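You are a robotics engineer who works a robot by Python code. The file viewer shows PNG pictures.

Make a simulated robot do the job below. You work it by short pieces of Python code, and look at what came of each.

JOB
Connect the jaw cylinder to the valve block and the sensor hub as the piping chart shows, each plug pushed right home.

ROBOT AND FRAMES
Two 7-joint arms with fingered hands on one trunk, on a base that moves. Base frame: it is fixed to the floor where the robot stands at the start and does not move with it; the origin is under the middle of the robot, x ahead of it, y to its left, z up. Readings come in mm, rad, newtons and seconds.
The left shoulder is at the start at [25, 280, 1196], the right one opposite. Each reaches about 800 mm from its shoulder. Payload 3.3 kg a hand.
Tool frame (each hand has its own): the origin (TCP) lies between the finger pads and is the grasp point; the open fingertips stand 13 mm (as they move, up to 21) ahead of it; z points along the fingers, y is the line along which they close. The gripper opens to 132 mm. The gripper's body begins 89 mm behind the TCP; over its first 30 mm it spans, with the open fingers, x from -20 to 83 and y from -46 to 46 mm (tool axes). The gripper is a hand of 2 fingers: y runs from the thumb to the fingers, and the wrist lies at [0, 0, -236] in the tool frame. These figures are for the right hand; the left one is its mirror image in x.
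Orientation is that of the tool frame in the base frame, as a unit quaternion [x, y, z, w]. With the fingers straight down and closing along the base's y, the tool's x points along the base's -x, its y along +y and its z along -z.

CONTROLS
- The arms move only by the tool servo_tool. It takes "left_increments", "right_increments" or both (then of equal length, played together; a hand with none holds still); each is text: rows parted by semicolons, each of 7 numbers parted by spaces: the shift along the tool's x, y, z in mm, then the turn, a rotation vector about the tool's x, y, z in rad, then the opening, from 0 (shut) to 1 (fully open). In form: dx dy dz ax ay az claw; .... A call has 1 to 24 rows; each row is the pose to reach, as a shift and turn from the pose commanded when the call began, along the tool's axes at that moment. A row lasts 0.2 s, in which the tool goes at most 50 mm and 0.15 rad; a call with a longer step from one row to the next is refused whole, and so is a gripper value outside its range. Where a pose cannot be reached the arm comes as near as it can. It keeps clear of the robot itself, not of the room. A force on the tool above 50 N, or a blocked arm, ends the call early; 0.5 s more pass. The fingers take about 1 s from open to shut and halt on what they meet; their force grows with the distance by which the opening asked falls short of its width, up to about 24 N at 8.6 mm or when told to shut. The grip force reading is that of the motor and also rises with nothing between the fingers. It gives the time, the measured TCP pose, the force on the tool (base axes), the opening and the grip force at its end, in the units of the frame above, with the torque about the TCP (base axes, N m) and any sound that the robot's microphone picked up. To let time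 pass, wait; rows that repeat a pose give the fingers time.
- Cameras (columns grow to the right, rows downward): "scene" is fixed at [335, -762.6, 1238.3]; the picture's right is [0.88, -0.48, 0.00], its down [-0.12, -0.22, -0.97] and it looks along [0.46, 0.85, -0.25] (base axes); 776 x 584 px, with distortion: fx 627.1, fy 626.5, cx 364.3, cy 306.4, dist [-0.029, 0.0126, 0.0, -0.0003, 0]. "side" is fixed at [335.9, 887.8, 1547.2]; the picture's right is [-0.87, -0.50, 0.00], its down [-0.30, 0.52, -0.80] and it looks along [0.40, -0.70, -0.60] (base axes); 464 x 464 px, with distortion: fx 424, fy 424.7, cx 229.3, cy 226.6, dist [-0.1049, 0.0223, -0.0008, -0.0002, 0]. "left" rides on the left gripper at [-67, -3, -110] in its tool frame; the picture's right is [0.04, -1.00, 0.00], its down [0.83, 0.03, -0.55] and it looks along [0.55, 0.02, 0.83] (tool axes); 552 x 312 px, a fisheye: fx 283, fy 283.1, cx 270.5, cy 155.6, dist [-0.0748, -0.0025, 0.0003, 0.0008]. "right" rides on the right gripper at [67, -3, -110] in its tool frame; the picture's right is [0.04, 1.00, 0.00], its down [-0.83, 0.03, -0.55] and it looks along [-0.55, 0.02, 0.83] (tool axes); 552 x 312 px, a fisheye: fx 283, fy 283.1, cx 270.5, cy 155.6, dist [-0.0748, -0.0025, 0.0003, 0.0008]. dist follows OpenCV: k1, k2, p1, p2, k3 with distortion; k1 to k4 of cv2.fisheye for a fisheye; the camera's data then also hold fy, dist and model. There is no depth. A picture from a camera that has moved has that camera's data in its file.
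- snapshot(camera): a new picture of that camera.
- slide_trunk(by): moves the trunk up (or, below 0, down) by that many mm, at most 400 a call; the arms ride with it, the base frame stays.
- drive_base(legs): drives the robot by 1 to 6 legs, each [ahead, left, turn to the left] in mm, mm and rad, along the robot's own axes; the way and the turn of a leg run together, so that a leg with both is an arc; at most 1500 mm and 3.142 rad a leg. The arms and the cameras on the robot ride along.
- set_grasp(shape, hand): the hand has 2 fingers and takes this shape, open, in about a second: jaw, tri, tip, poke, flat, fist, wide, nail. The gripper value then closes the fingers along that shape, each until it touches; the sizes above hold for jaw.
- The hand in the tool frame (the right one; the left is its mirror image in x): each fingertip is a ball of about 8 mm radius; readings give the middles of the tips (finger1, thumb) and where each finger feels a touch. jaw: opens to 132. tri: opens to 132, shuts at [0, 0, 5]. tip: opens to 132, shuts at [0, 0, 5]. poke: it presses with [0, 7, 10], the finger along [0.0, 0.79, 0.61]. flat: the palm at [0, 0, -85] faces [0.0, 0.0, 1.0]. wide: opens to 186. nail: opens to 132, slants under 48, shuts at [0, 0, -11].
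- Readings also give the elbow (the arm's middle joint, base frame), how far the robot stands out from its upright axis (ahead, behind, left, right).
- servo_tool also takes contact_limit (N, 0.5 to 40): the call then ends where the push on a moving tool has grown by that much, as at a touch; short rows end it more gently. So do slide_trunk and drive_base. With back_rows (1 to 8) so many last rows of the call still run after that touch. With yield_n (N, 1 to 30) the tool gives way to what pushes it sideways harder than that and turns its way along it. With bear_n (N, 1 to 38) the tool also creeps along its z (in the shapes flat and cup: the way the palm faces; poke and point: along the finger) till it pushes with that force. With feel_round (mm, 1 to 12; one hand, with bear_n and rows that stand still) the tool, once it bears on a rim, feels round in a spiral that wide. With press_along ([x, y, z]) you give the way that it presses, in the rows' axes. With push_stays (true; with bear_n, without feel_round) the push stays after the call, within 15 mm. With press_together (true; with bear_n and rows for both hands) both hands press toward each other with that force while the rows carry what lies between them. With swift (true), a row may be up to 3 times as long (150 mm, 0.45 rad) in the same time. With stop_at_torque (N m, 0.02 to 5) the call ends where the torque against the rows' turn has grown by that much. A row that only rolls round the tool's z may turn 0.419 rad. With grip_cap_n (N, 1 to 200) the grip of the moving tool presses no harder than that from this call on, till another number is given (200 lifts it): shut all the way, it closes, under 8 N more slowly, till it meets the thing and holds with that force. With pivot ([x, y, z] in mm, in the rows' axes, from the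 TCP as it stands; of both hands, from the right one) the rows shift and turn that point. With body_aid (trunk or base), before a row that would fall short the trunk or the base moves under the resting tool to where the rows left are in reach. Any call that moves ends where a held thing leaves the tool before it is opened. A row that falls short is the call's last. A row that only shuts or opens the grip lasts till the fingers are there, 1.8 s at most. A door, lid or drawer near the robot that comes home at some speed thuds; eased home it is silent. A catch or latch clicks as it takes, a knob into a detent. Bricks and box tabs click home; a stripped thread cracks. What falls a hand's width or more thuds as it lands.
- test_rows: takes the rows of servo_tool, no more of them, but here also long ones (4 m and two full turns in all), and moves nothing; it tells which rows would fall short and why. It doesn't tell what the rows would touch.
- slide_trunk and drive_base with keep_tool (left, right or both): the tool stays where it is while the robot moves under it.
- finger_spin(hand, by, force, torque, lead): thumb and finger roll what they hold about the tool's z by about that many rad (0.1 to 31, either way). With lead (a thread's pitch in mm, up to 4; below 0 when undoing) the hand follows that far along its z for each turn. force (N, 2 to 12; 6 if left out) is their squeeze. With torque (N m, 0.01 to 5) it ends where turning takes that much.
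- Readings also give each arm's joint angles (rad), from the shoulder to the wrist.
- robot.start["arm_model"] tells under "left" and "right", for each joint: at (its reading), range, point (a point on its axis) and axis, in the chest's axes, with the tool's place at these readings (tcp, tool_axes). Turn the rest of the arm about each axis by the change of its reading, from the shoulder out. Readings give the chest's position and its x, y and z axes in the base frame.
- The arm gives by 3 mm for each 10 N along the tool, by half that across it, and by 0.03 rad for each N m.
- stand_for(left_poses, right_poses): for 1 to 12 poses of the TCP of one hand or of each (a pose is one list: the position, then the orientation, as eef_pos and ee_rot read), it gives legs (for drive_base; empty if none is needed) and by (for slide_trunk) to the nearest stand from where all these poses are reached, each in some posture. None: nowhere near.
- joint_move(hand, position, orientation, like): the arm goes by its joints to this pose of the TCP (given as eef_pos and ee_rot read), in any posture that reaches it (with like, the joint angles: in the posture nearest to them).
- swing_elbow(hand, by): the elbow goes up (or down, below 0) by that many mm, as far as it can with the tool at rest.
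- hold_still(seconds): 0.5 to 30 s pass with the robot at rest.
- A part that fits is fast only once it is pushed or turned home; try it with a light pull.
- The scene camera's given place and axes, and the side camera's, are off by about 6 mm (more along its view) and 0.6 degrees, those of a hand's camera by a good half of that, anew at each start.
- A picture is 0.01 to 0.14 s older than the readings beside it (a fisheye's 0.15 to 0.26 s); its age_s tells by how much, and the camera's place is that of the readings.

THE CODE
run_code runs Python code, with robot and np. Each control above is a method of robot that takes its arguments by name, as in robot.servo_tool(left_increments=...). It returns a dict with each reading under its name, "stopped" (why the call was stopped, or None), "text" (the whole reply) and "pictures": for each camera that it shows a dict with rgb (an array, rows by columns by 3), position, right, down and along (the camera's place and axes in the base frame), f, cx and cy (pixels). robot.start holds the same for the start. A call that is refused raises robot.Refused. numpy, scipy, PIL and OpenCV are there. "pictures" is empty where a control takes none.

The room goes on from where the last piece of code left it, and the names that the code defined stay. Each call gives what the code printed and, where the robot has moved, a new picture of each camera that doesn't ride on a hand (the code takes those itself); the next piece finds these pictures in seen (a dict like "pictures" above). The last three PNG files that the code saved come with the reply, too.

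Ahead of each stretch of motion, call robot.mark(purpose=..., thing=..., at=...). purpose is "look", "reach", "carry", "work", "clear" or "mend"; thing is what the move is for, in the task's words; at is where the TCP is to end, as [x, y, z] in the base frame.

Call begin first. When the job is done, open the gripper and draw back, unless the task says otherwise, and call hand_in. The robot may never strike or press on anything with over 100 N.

Request:
begin()

```text
The code runs in /workdir/runs/start0.
time: 0.0
left_eef_pos: [393.4, 257.3, 1208.2]
left_ee_rot: [0.0, 1.0, 0.001, 0.0]
left_force: [0.1, -0.1, 0.3]
left_torque: [0.01, 0.01, 0.0]
left_gripper_width: 131.9
left_grip_force: 0.1
left_shape: jaw
left_fingertips: [[0.5, 73.7, 4.3], [0.5, -75.2, 5.1]]
left_joint angles: [2.716, 0.101, -2.548, 1.269, -1.466, 1.243, -2.517]
left_elbow: [173.4, 292.6, 1448.3]
right_eef_pos: [404.5, -68.1, 1107.3]
right_ee_rot: [0.0, 1.0, 0.0, -0.001]
right_force: [0.3, -0.3, 0.1]
right_torque: [0.01, 0.0, 0.0]
right_gripper_width: 131.9
right_grip_force: 0.2
right_shape: jaw
right_fingertips: [[-0.3, 73.4, 4.6], [-0.5, -74.5, 4.7]]
right_joint angles: [2.351, -0.134, -1.983, 1.152, -1.463, 0.881, 1.173]
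right_elbow: [239.6, -213.3, 1384.3]
trunk travel left (down, up): [-478.0, 283.0]
robot x, y, heading: [-1.5, -0.6, -0.003]
stands out: [486.0, 280.0, 365.0, 338.0]
chest position: [9.7, 0.3, 1195.0]
chest axes: [[0.9996, 0.0, -0.0289], [0.0, 1.0, -0.0007], [0.0289, 0.0007, 0.9996]]
at 0 s; pictures: scene, side
```

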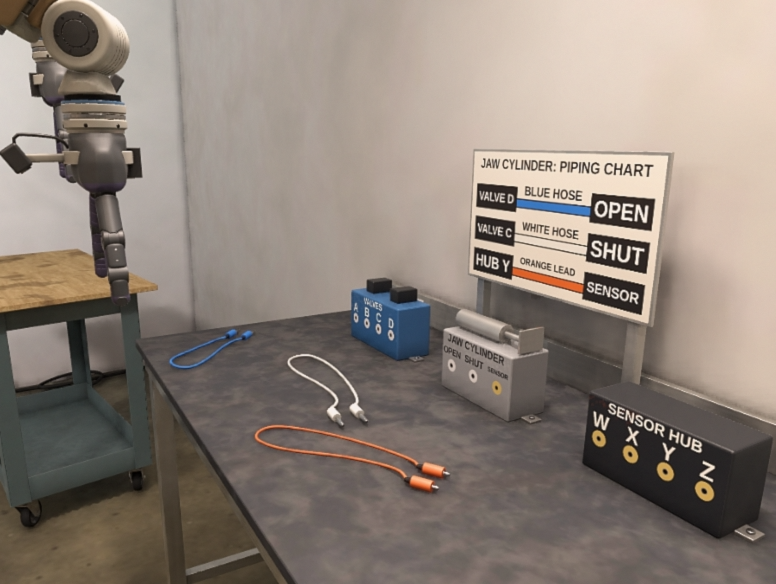

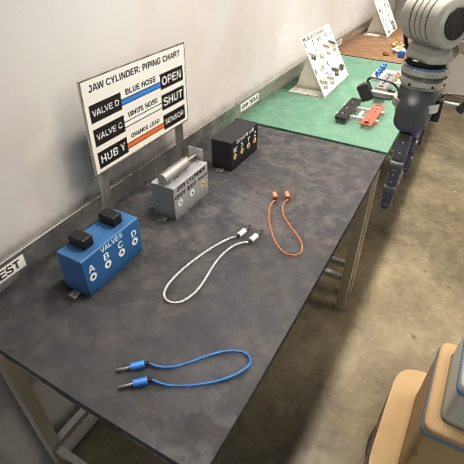

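```python
import numpy as np, cv2, json
from PIL import Image
print(robot.start.keys())
for k,v in robot.start['pictures'].items():
    print(k, {a:(b if a!='rgb' else b.shape) for a,b in v.items()})
print(robot.start['arm_model'])
def save(p,name,scale=2,box=None):
    im=p['rgb'] if isinstance(p,dict) else p
    if box is not None:
        im=im[box[1]:box[3],box[0]:box[2]]
    im=cv2.resize(im,None,fx=scale,fy=scale,interpolation=cv2.INTER_CUBIC)
    Image.fromarray(im).save(name)
P0=robot.start['pictures']
save(P0['scene'],'scene0.png',2)
save(P0['side'],'side0.png',3)
l=robot.snapshot(camera='left'); r=robot.snapshot(camera='right')
print(l['text'])
print({a:(b if a!='rgb' else b.shape) for a,b in l['pictures']['left'].items()})
save(np.vstack([l['pictures']['left']['rgb'],r['pictures']['right']['rgb']]),'hands0.png',2)
```

```text
dict_keys(['stopped', 'text', 'time', 'left_eef_pos', 'left_ee_rot', 'left_force', 'left_torque', 'left_gripper_width', 'left_grip_force', 'left_shape', 'left_fingertips', 'left_joint angles', 'left_elbow', 'right_eef_pos', 'right_ee_rot', 'right_force', 'right_torque', 'right_gripper_width', 'right_grip_force', 'right_shape', 'right_fingertips', 'right_joint angles', 'right_elbow', 'trunk travel left (down, up)', 'robot x, y, heading', 'stands out', 'chest position', 'chest axes', 'pictures', 'arm_model'])
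scene {'position': array([ 335. , -762.6, 1238.3]), 'right': array([ 0.8785, -0.4777,  0.    ]), 'down': array([-0.1205, -0.2217, -0.9676]), 'along': array([ 0.4622,  0.8501, -0.2523]), 'f': 627.1, 'cx': 364.3, 'cy': 306.4, 'fy': 626.5, 'dist': array([-0.029 ,  0.0126,  0.    , -0.0003,  0.    ]), 'model': 'radial', 'age_s': 0.057, 'rgb': (584, 776, 3)}
right {'position': array([ 334.5,  -70. , 1220.9]), 'right': array([-0.0426,  0.999 , -0.0017]), 'down': array([0.8325, 0.0364, 0.5528]), 'along': array([ 0.5524,  0.022 , -0.8332]), 'f': 283.0, 'cx': 270.5, 'cy': 155.6, 'fy': 283.1, 'dist': array([-0.0748, -0.0025,  0.0003,  0.0008]), 'model': 'fisheye', 'age_s': 0.237, 'rgb': (312, 552, 3)}
left {'position': array([ 461.5,  252. , 1317.8]), 'right': array([-3.960e-02, -9.992e-01, -2.000e-04]), 'down': array([-0.8329,  0.0329,  0.5525]), 'along': array([-0.5519,  0.022 , -0.8335]), 'f': 283.0, 'cx': 270.5, 'cy': 155.6, 'fy': 283.1, 'dist': array([-0.0748, -0.0025,  0.0003,  0.0008]), 'model': 'fisheye', 'age_s': 0.248, 'rgb': (312, 552, 3)}
side {'position': array([ 335.9,  887.8, 1547.2]), 'right': array([-0.8669, -0.4984,  0.    ]), 'down': array([-0.2972,  0.517 , -0.8028]), 'along': array([ 0.4001, -0.6959, -0.5963]), 'f': 424.0, 'cx': 229.3, 'cy': 226.6, 'fy': 424.7, 'dist': array([-0.1049,  0.0223, -0.0008, -0.0002,  0.    ]), 'model': 'radial', 'age_s': 0.076, 'rgb': (464, 464, 3)}
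{'left': {'at': [2.71503, 0.10105, -2.54783, 1.26851, -1.46608, 1.24198, -2.51676], 'range': [[-1.15192, 2.96706], [-0.40143, 2.56563], [-2.56563, 2.56563], [0.03491, 2.51327], [-1.46608, 1.46608], [-2.00713, 2.00713], [-3.00197, 3.00197]], 'point': [[15.5, 213.3, 1.0], [15.5, 279.3, 1.1], [51.2, 288.1, 80.4], [156.5, 292.7, 257.1], [332.3, 200.9, 282.9], [372.2, 255.2, 261.4], [374.0, 255.3, 206.4]], 'axis': [[0.0, -1.0, -0.0007], [-0.9119, -0.0003, 0.4103], [-0.4082, -0.1002, -0.9074], [0.4759, 0.8249, -0.3052], [-0.1578, -0.2613, -0.9523], [-0.8107, 0.5848, -0.0261], [-0.0327, -0.0008, 0.9995]], 'slides': [False, False, False, False, False, False, False], 'tcp': [379.9, 255.4, 25.2], 'tool_axes': [[-0.9995, -0.0002, -0.0327], [-0.0002, 1.0, 0.0008], [0.0327, 0.0008, -0.9995]]}, 'right': {'at': [2.35113, -0.13456, -1.982, 1.15262, -1.46311, 0.88052, 1.17286], 'range': [[-1.15192, 2.96706], [-0.40143, 2.56563], [-2.56563, 2.56563], [0.03491, 2.51327], [-1.46608, 1.46608], [-2.00713, 2.00713], [-3.00197, 3.00197]], 'point': [[15.6, -215.1, 0.7], [15.6, -281.1, 0.7], [76.8, -269.4, 61.8], [225.4, -216.5, 194.0], [333.0, -48.3, 205.9], [384.8, -69.4, 162.4], [386.6, -69.4, 107.5]], 'axis': [[0.0, -1.0, -0.0007], [0.7062, 0.0005, -0.708], [0.7016, 0.1336, 0.6999], [-0.6853, 0.3956, 0.6114], [0.5619, -0.2469, 0.7895], [0.387, 0.922, 0.013], [0.0323, 0.0005, -0.9995]], 'slides': [False, False, False, False, False, False, False], 'tcp': [392.4, -69.3, -73.8], 'tool_axes': [[-0.9995, -0.0004, -0.0323], [-0.0004, 1.0, 0.0005], [0.0323, 0.0005, -0.9995]]}}
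taken
{'position': array([ 461.5,  252. , 1317.8]), 'right': array([-3.960e-02, -9.992e-01, -2.000e-04]), 'down': array([-0.8329,  0.0329,  0.5525]), 'along': array([-0.5519,  0.022 , -0.8335]), 'f': 283.0, 'cx': 270.5, 'cy': 155.6, 'fy': 283.1, 'dist': array([-0.0748, -0.0025,  0.0003,  0.0008]), 'model': 'fisheye', 'age_s': 0.248, 'rgb': (312, 552, 3)}
at 0 s; pictures: scene0.png, side0.png, hands0.png
```

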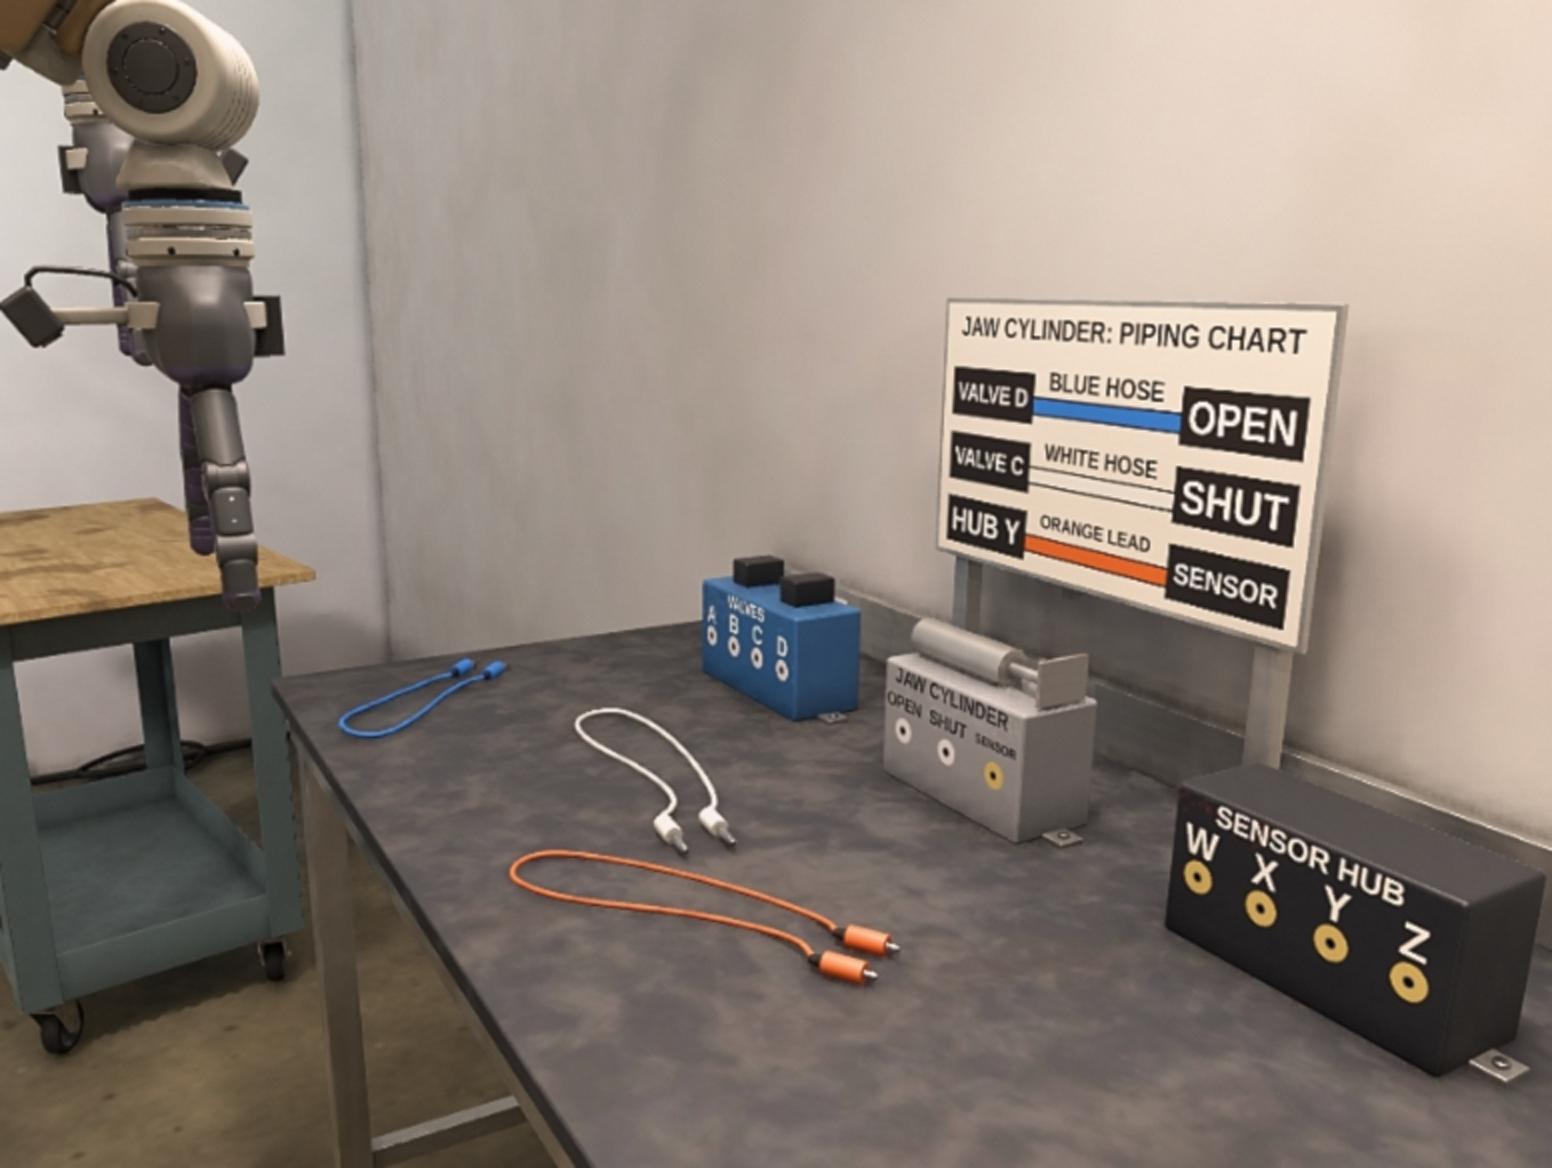

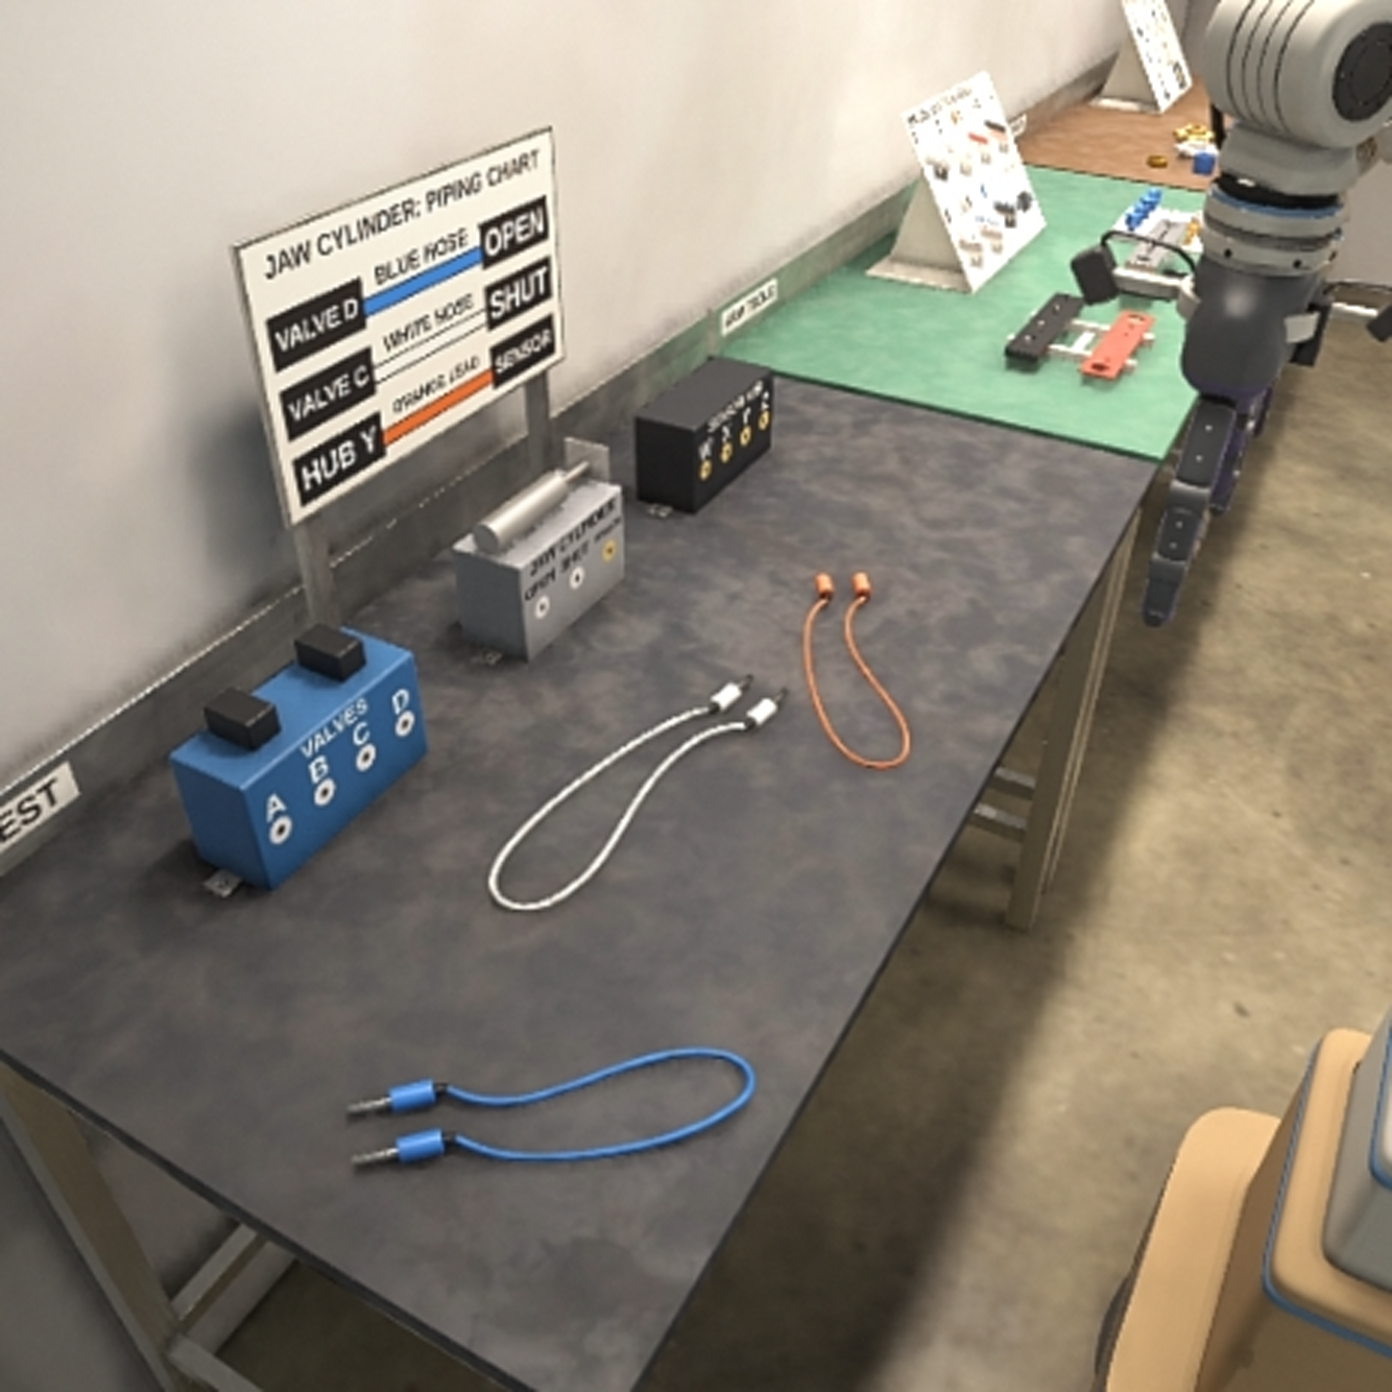

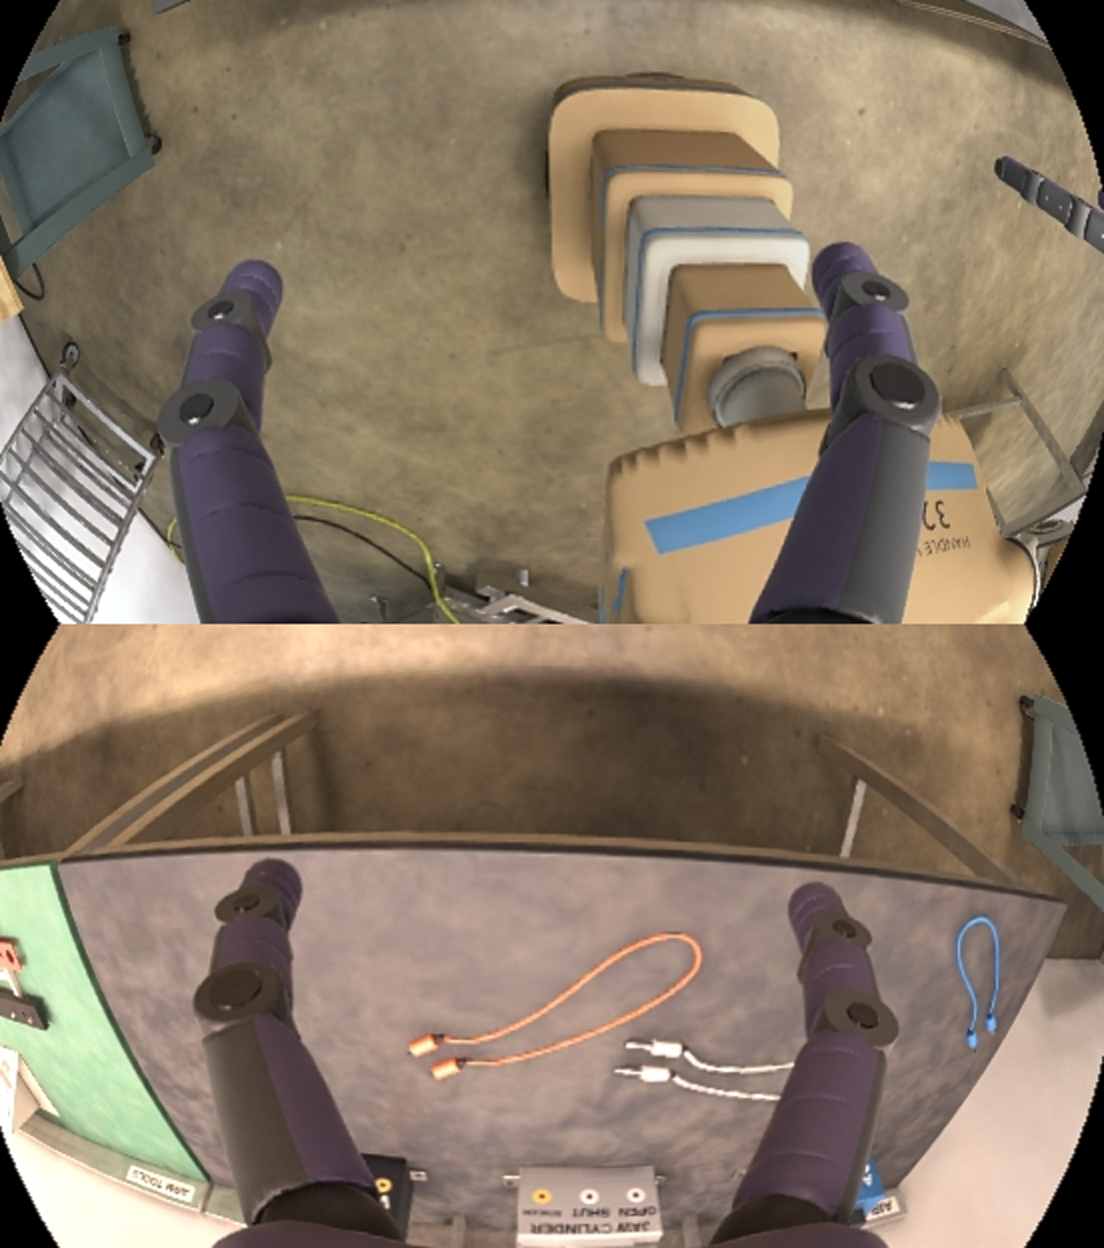

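```python
from scipy.spatial.transform import Rotation as Rot
from scipy.optimize import least_squares
def camR(p): 
    return np.array([p['right'],p['down'],p['along']],float)
def proj(p,X):
    X=np.atleast_2d(np.array(X,float)); c=(X-p['position'])@camR(p).T
    x=c[:,0]/c[:,2]; y=c[:,1]/c[:,2]; d=p['dist']
    if p['model']=='fisheye':
        r=np.hypot(c[:,0],c[:,1]); th=np.arctan2(r,c[:,2])
        td=th*(1+d[0]*th**2+d[1]*th**4+d[2]*th**6+d[3]*th**8)
        xd=td*c[:,0]/np.maximum(r,1e-9); yd=td*c[:,1]/np.maximum(r,1e-9)
    else:
        r2=x*x+y*y; k=1+d[0]*r2+d[1]*r2**2+d[4]*r2**3
        xd=x*k+2*d[2]*x*y+d[3]*(r2+2*x*x); yd=y*k+d[2]*(r2+2*y*y)+2*d[3]*x*y
    return np.stack([p['f']*xd+p['cx'],p['fy']*yd+p['cy']],1)
def ray(p,uv):
    xd=(uv[0]-p['cx'])/p['f']; yd=(uv[1]-p['cy'])/p['fy']; d=p['dist']
    if p['model']=='fisheye':
        td=np.hypot(xd,yd); th=td
        for i in range(30): th=td/(1+d[0]*th**2+d[1]*th**4+d[2]*th**6+d[3]*th**8)
        v=np.array([np.sin(th)*xd/max(td,1e-9),np.sin(th)*yd/max(td,1e-9),np.cos(th)])
    else:
        x,y=xd,yd
        for i in range(30):
            r2=x*x+y*y; k=1+d[0]*r2+d[1]*r2**2+d[4]*r2**3
            x,y=(xd-(2*d[2]*x*y+d[3]*(r2+2*x*x)))/k,(yd-(d[2]*(r2+2*y*y)+2*d[3]*x*y))/k
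        v=np.array([x,y,1.]); v/=np.linalg.norm(v)
    return np.array(p['position'],float), np.linalg.solve(camR(p),v)
def tri(obs):
    A=np.zeros((3,3)); b=np.zeros(3); L=[]
    for p,uv in obs:
        o,v=ray(p,uv); v=v/np.linalg.norm(v); M=np.eye(3)-np.outer(v,v); A+=M; b+=M@o; L.append((o,M))
    X=np.linalg.solve(A,b)
    return X,[round(float(np.linalg.norm(M@(X-o))),1) for o,M in L]
def onplane(p,uv,val,ax=2):
    o,v=ray(p,uv); return o+v*(val-o[ax])/v[ax]
def crop(p,box,scale,grid=10,pts=None):
    im=p['rgb'] if isinstance(p,dict) else p
    x0,y0,x1,y1=box
    im=cv2.resize(im[y0:y1,x0:x1],None,fx=scale,fy=scale,interpolation=cv2.INTER_CUBIC).copy()
    if grid:
        for x in range((x0//grid+1)*grid,x1,grid):
            u=int((x-x0+.5)*scale); cv2.line(im,(u,0),(u,8),(255,255,0),1); cv2.putText(im,str(x),(u-12,20),0,.38,(255,255,0),1)
        for y in range((y0//grid+1)*grid,y1,grid):
            v=int((y-y0+.5)*scale); cv2.line(im,(0,v),(8,v),(255,255,0),1); cv2.putText(im,str(y),(10,v+4),0,.38,(255,255,0),1)
    if pts is not None:
        for q in pts:
            cv2.drawMarker(im,(int(round((q[0]-x0+.5)*scale-.5)),int(round((q[1]-y0+.5)*scale-.5))),(0,255,0),cv2.MARKER_CROSS,9,1)
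    return im
def sv(im,name): Image.fromarray(im).save(name)
S0=P0['scene']; D0=P0['side']; R0=r['pictures']['right']
sv(crop(S0,(340,270,560,430),6),'a.png')
sv(crop(D0,(50,110,270,300),6),'b.png')
sv(crop(R0,(170,140,410,312),6),'c.png')
```

```text
at 0 s; pictures: a.png, b.png, c.png
```

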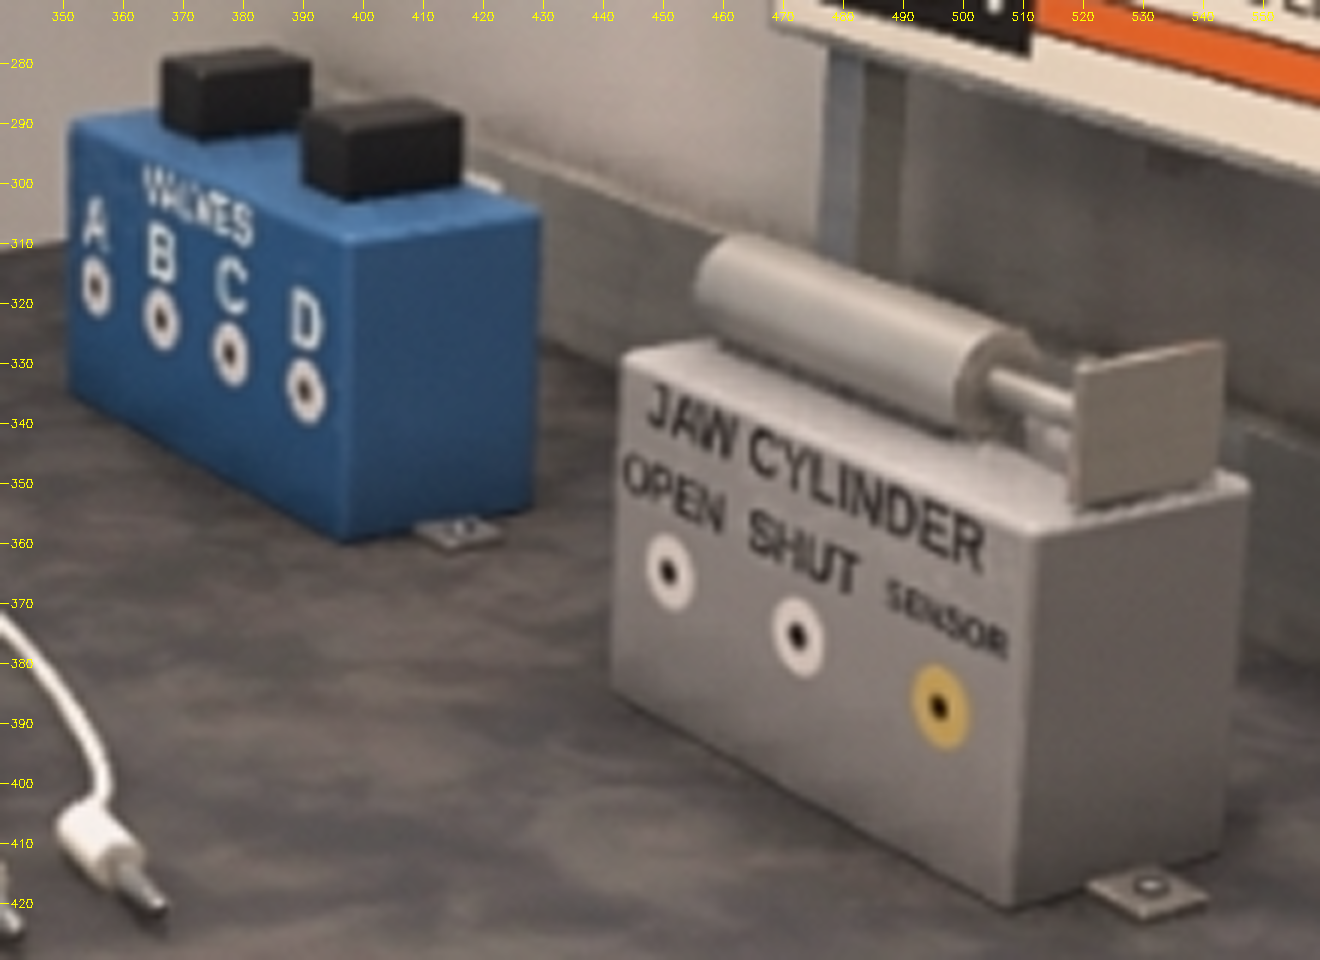

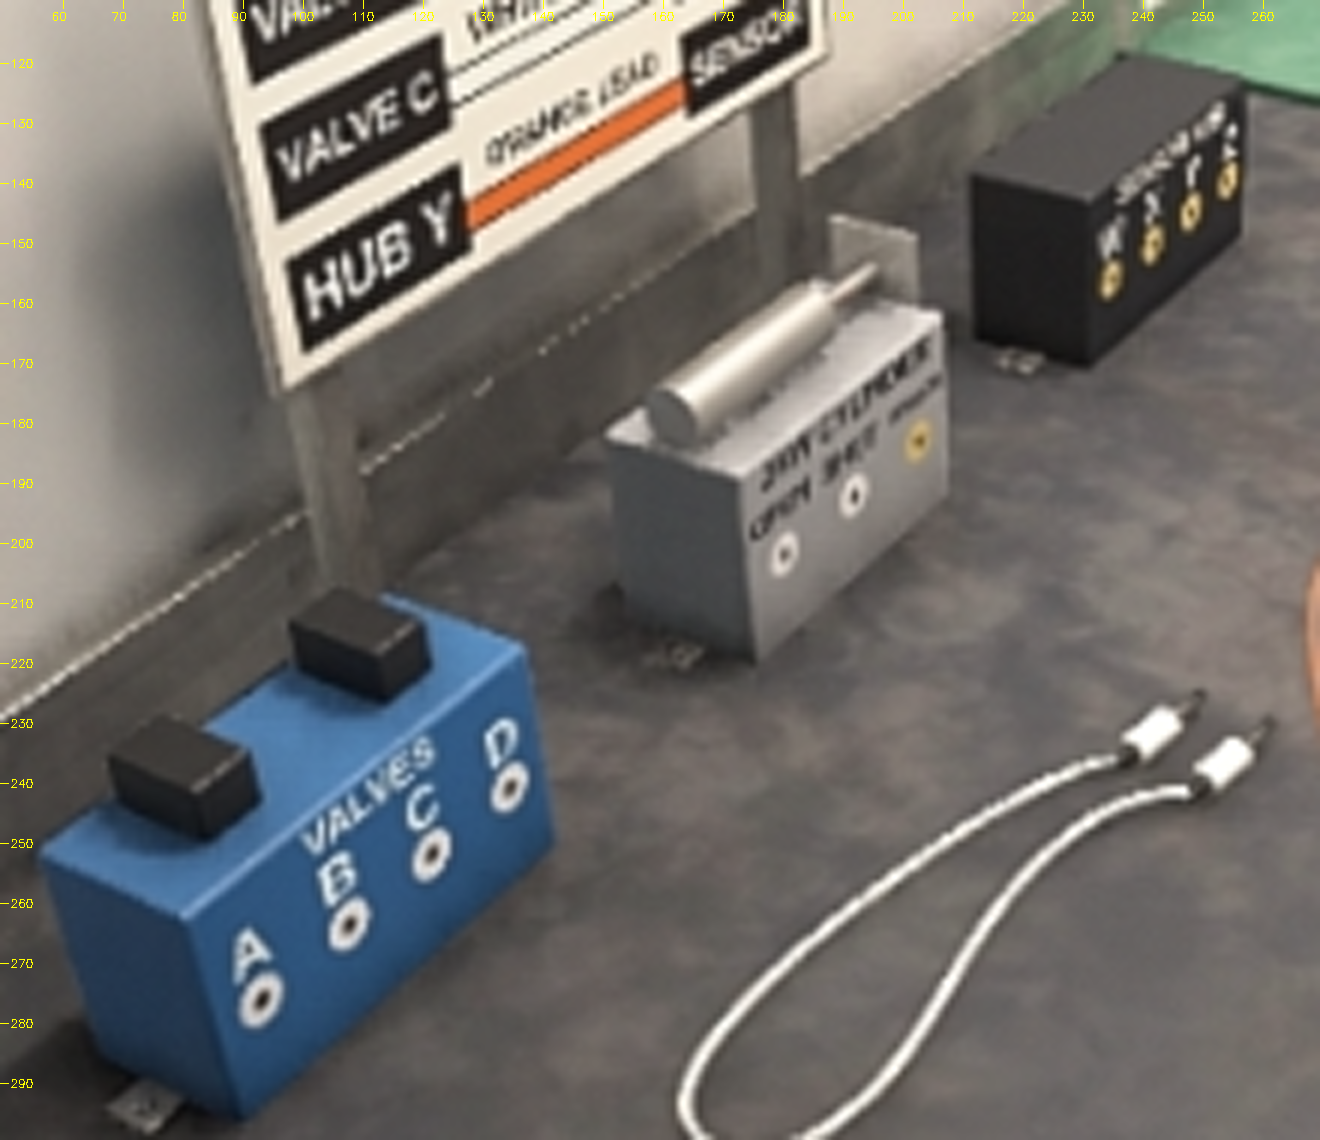

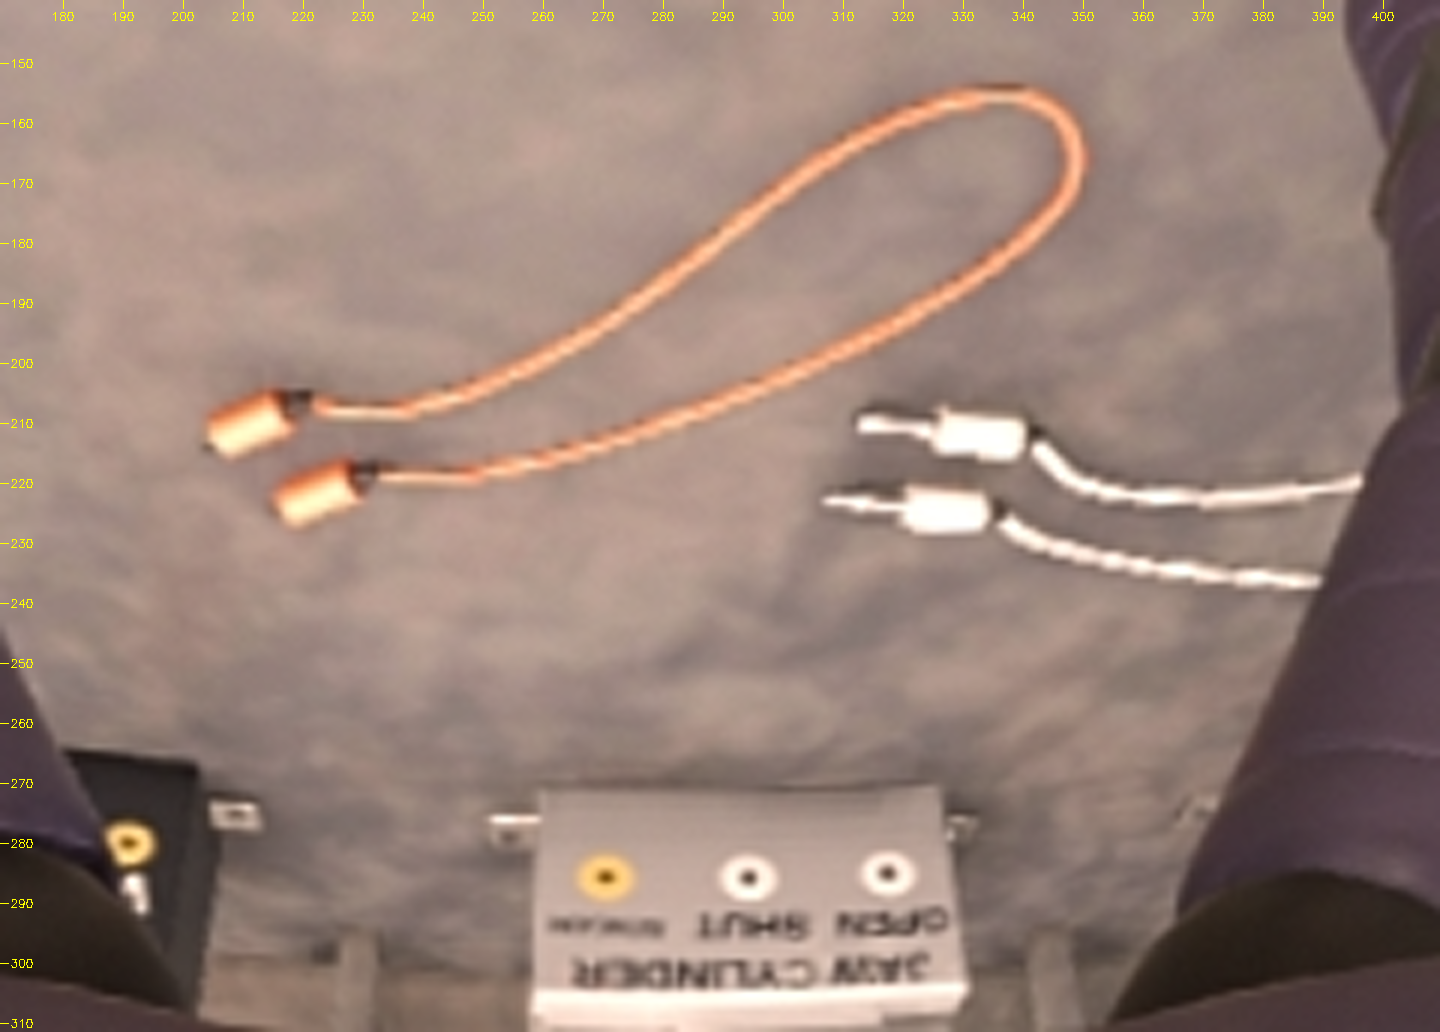

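```python
sv(crop(S0,(240,340,470,510),6),'a.png')
sv(crop(S0,(570,370,776,550),6),'b.png')
sv(np.vstack([crop(S0,(160,310,280,380),9),crop(D0,(105,340,225,400),9)]),'c.png')
```

```text
at 0 s; pictures: a.png, b.png, c.png
```

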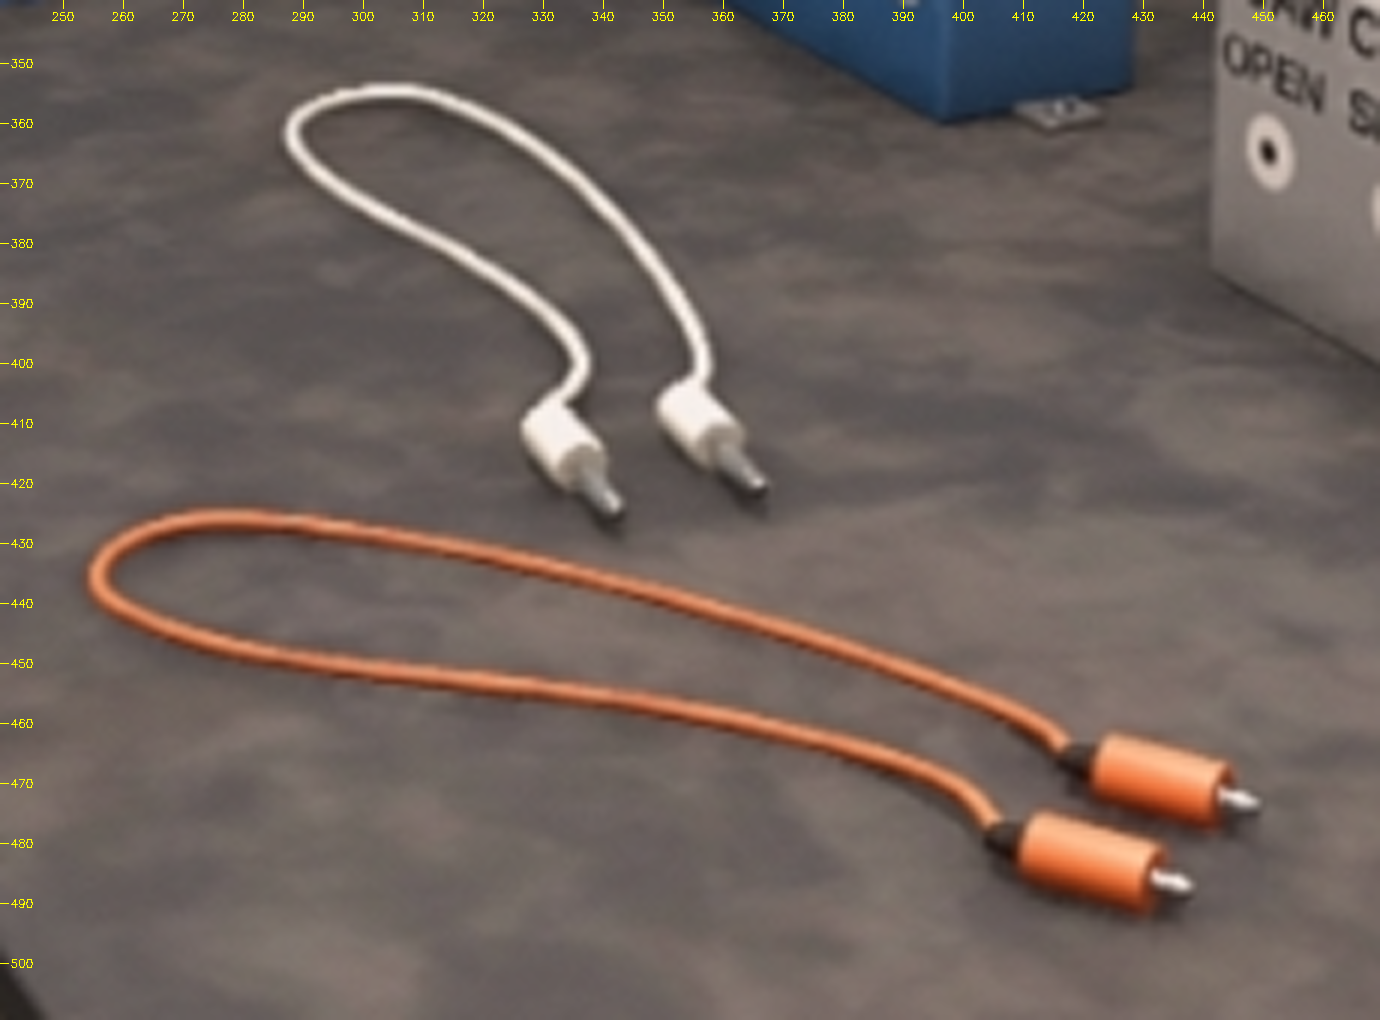

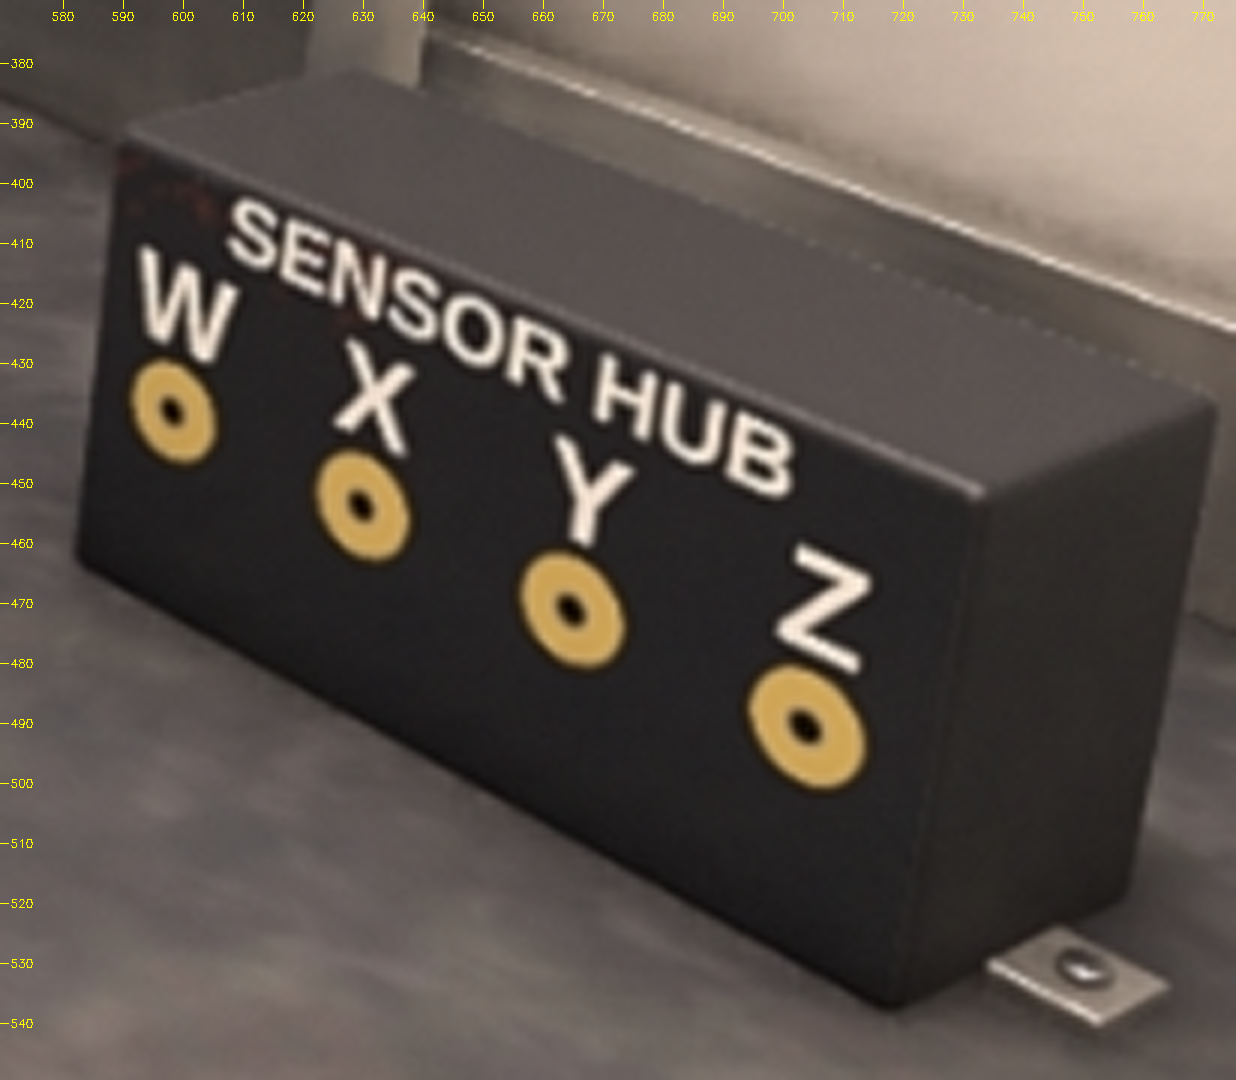

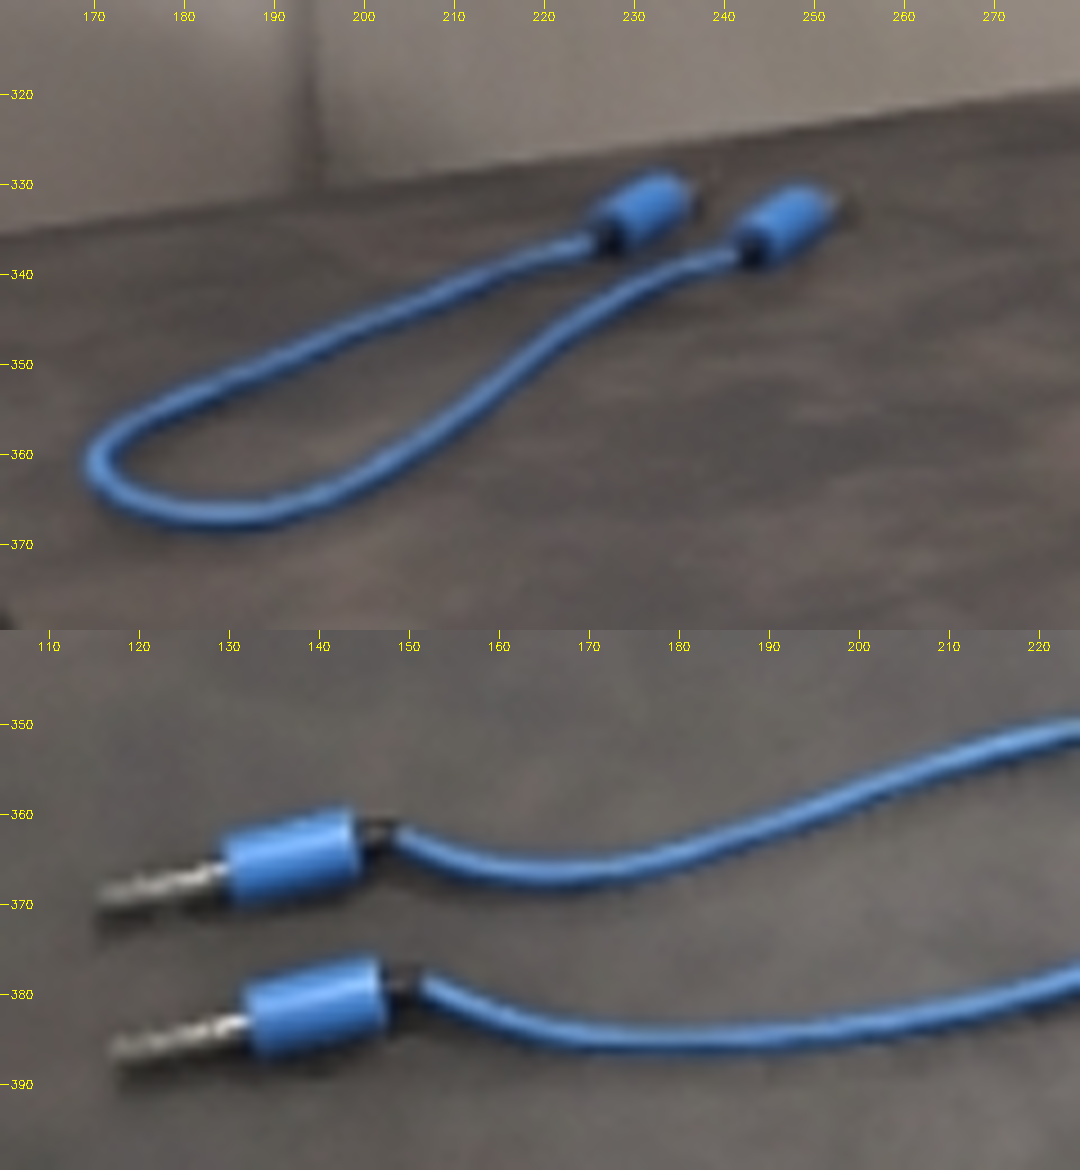

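```python
sv(crop(D0,(225,175,315,265),12),'a.png')
sv(crop(R0,(450,130,540,230),10),'b.png')
```

```text
at 0 s; pictures: a.png, b.png
```

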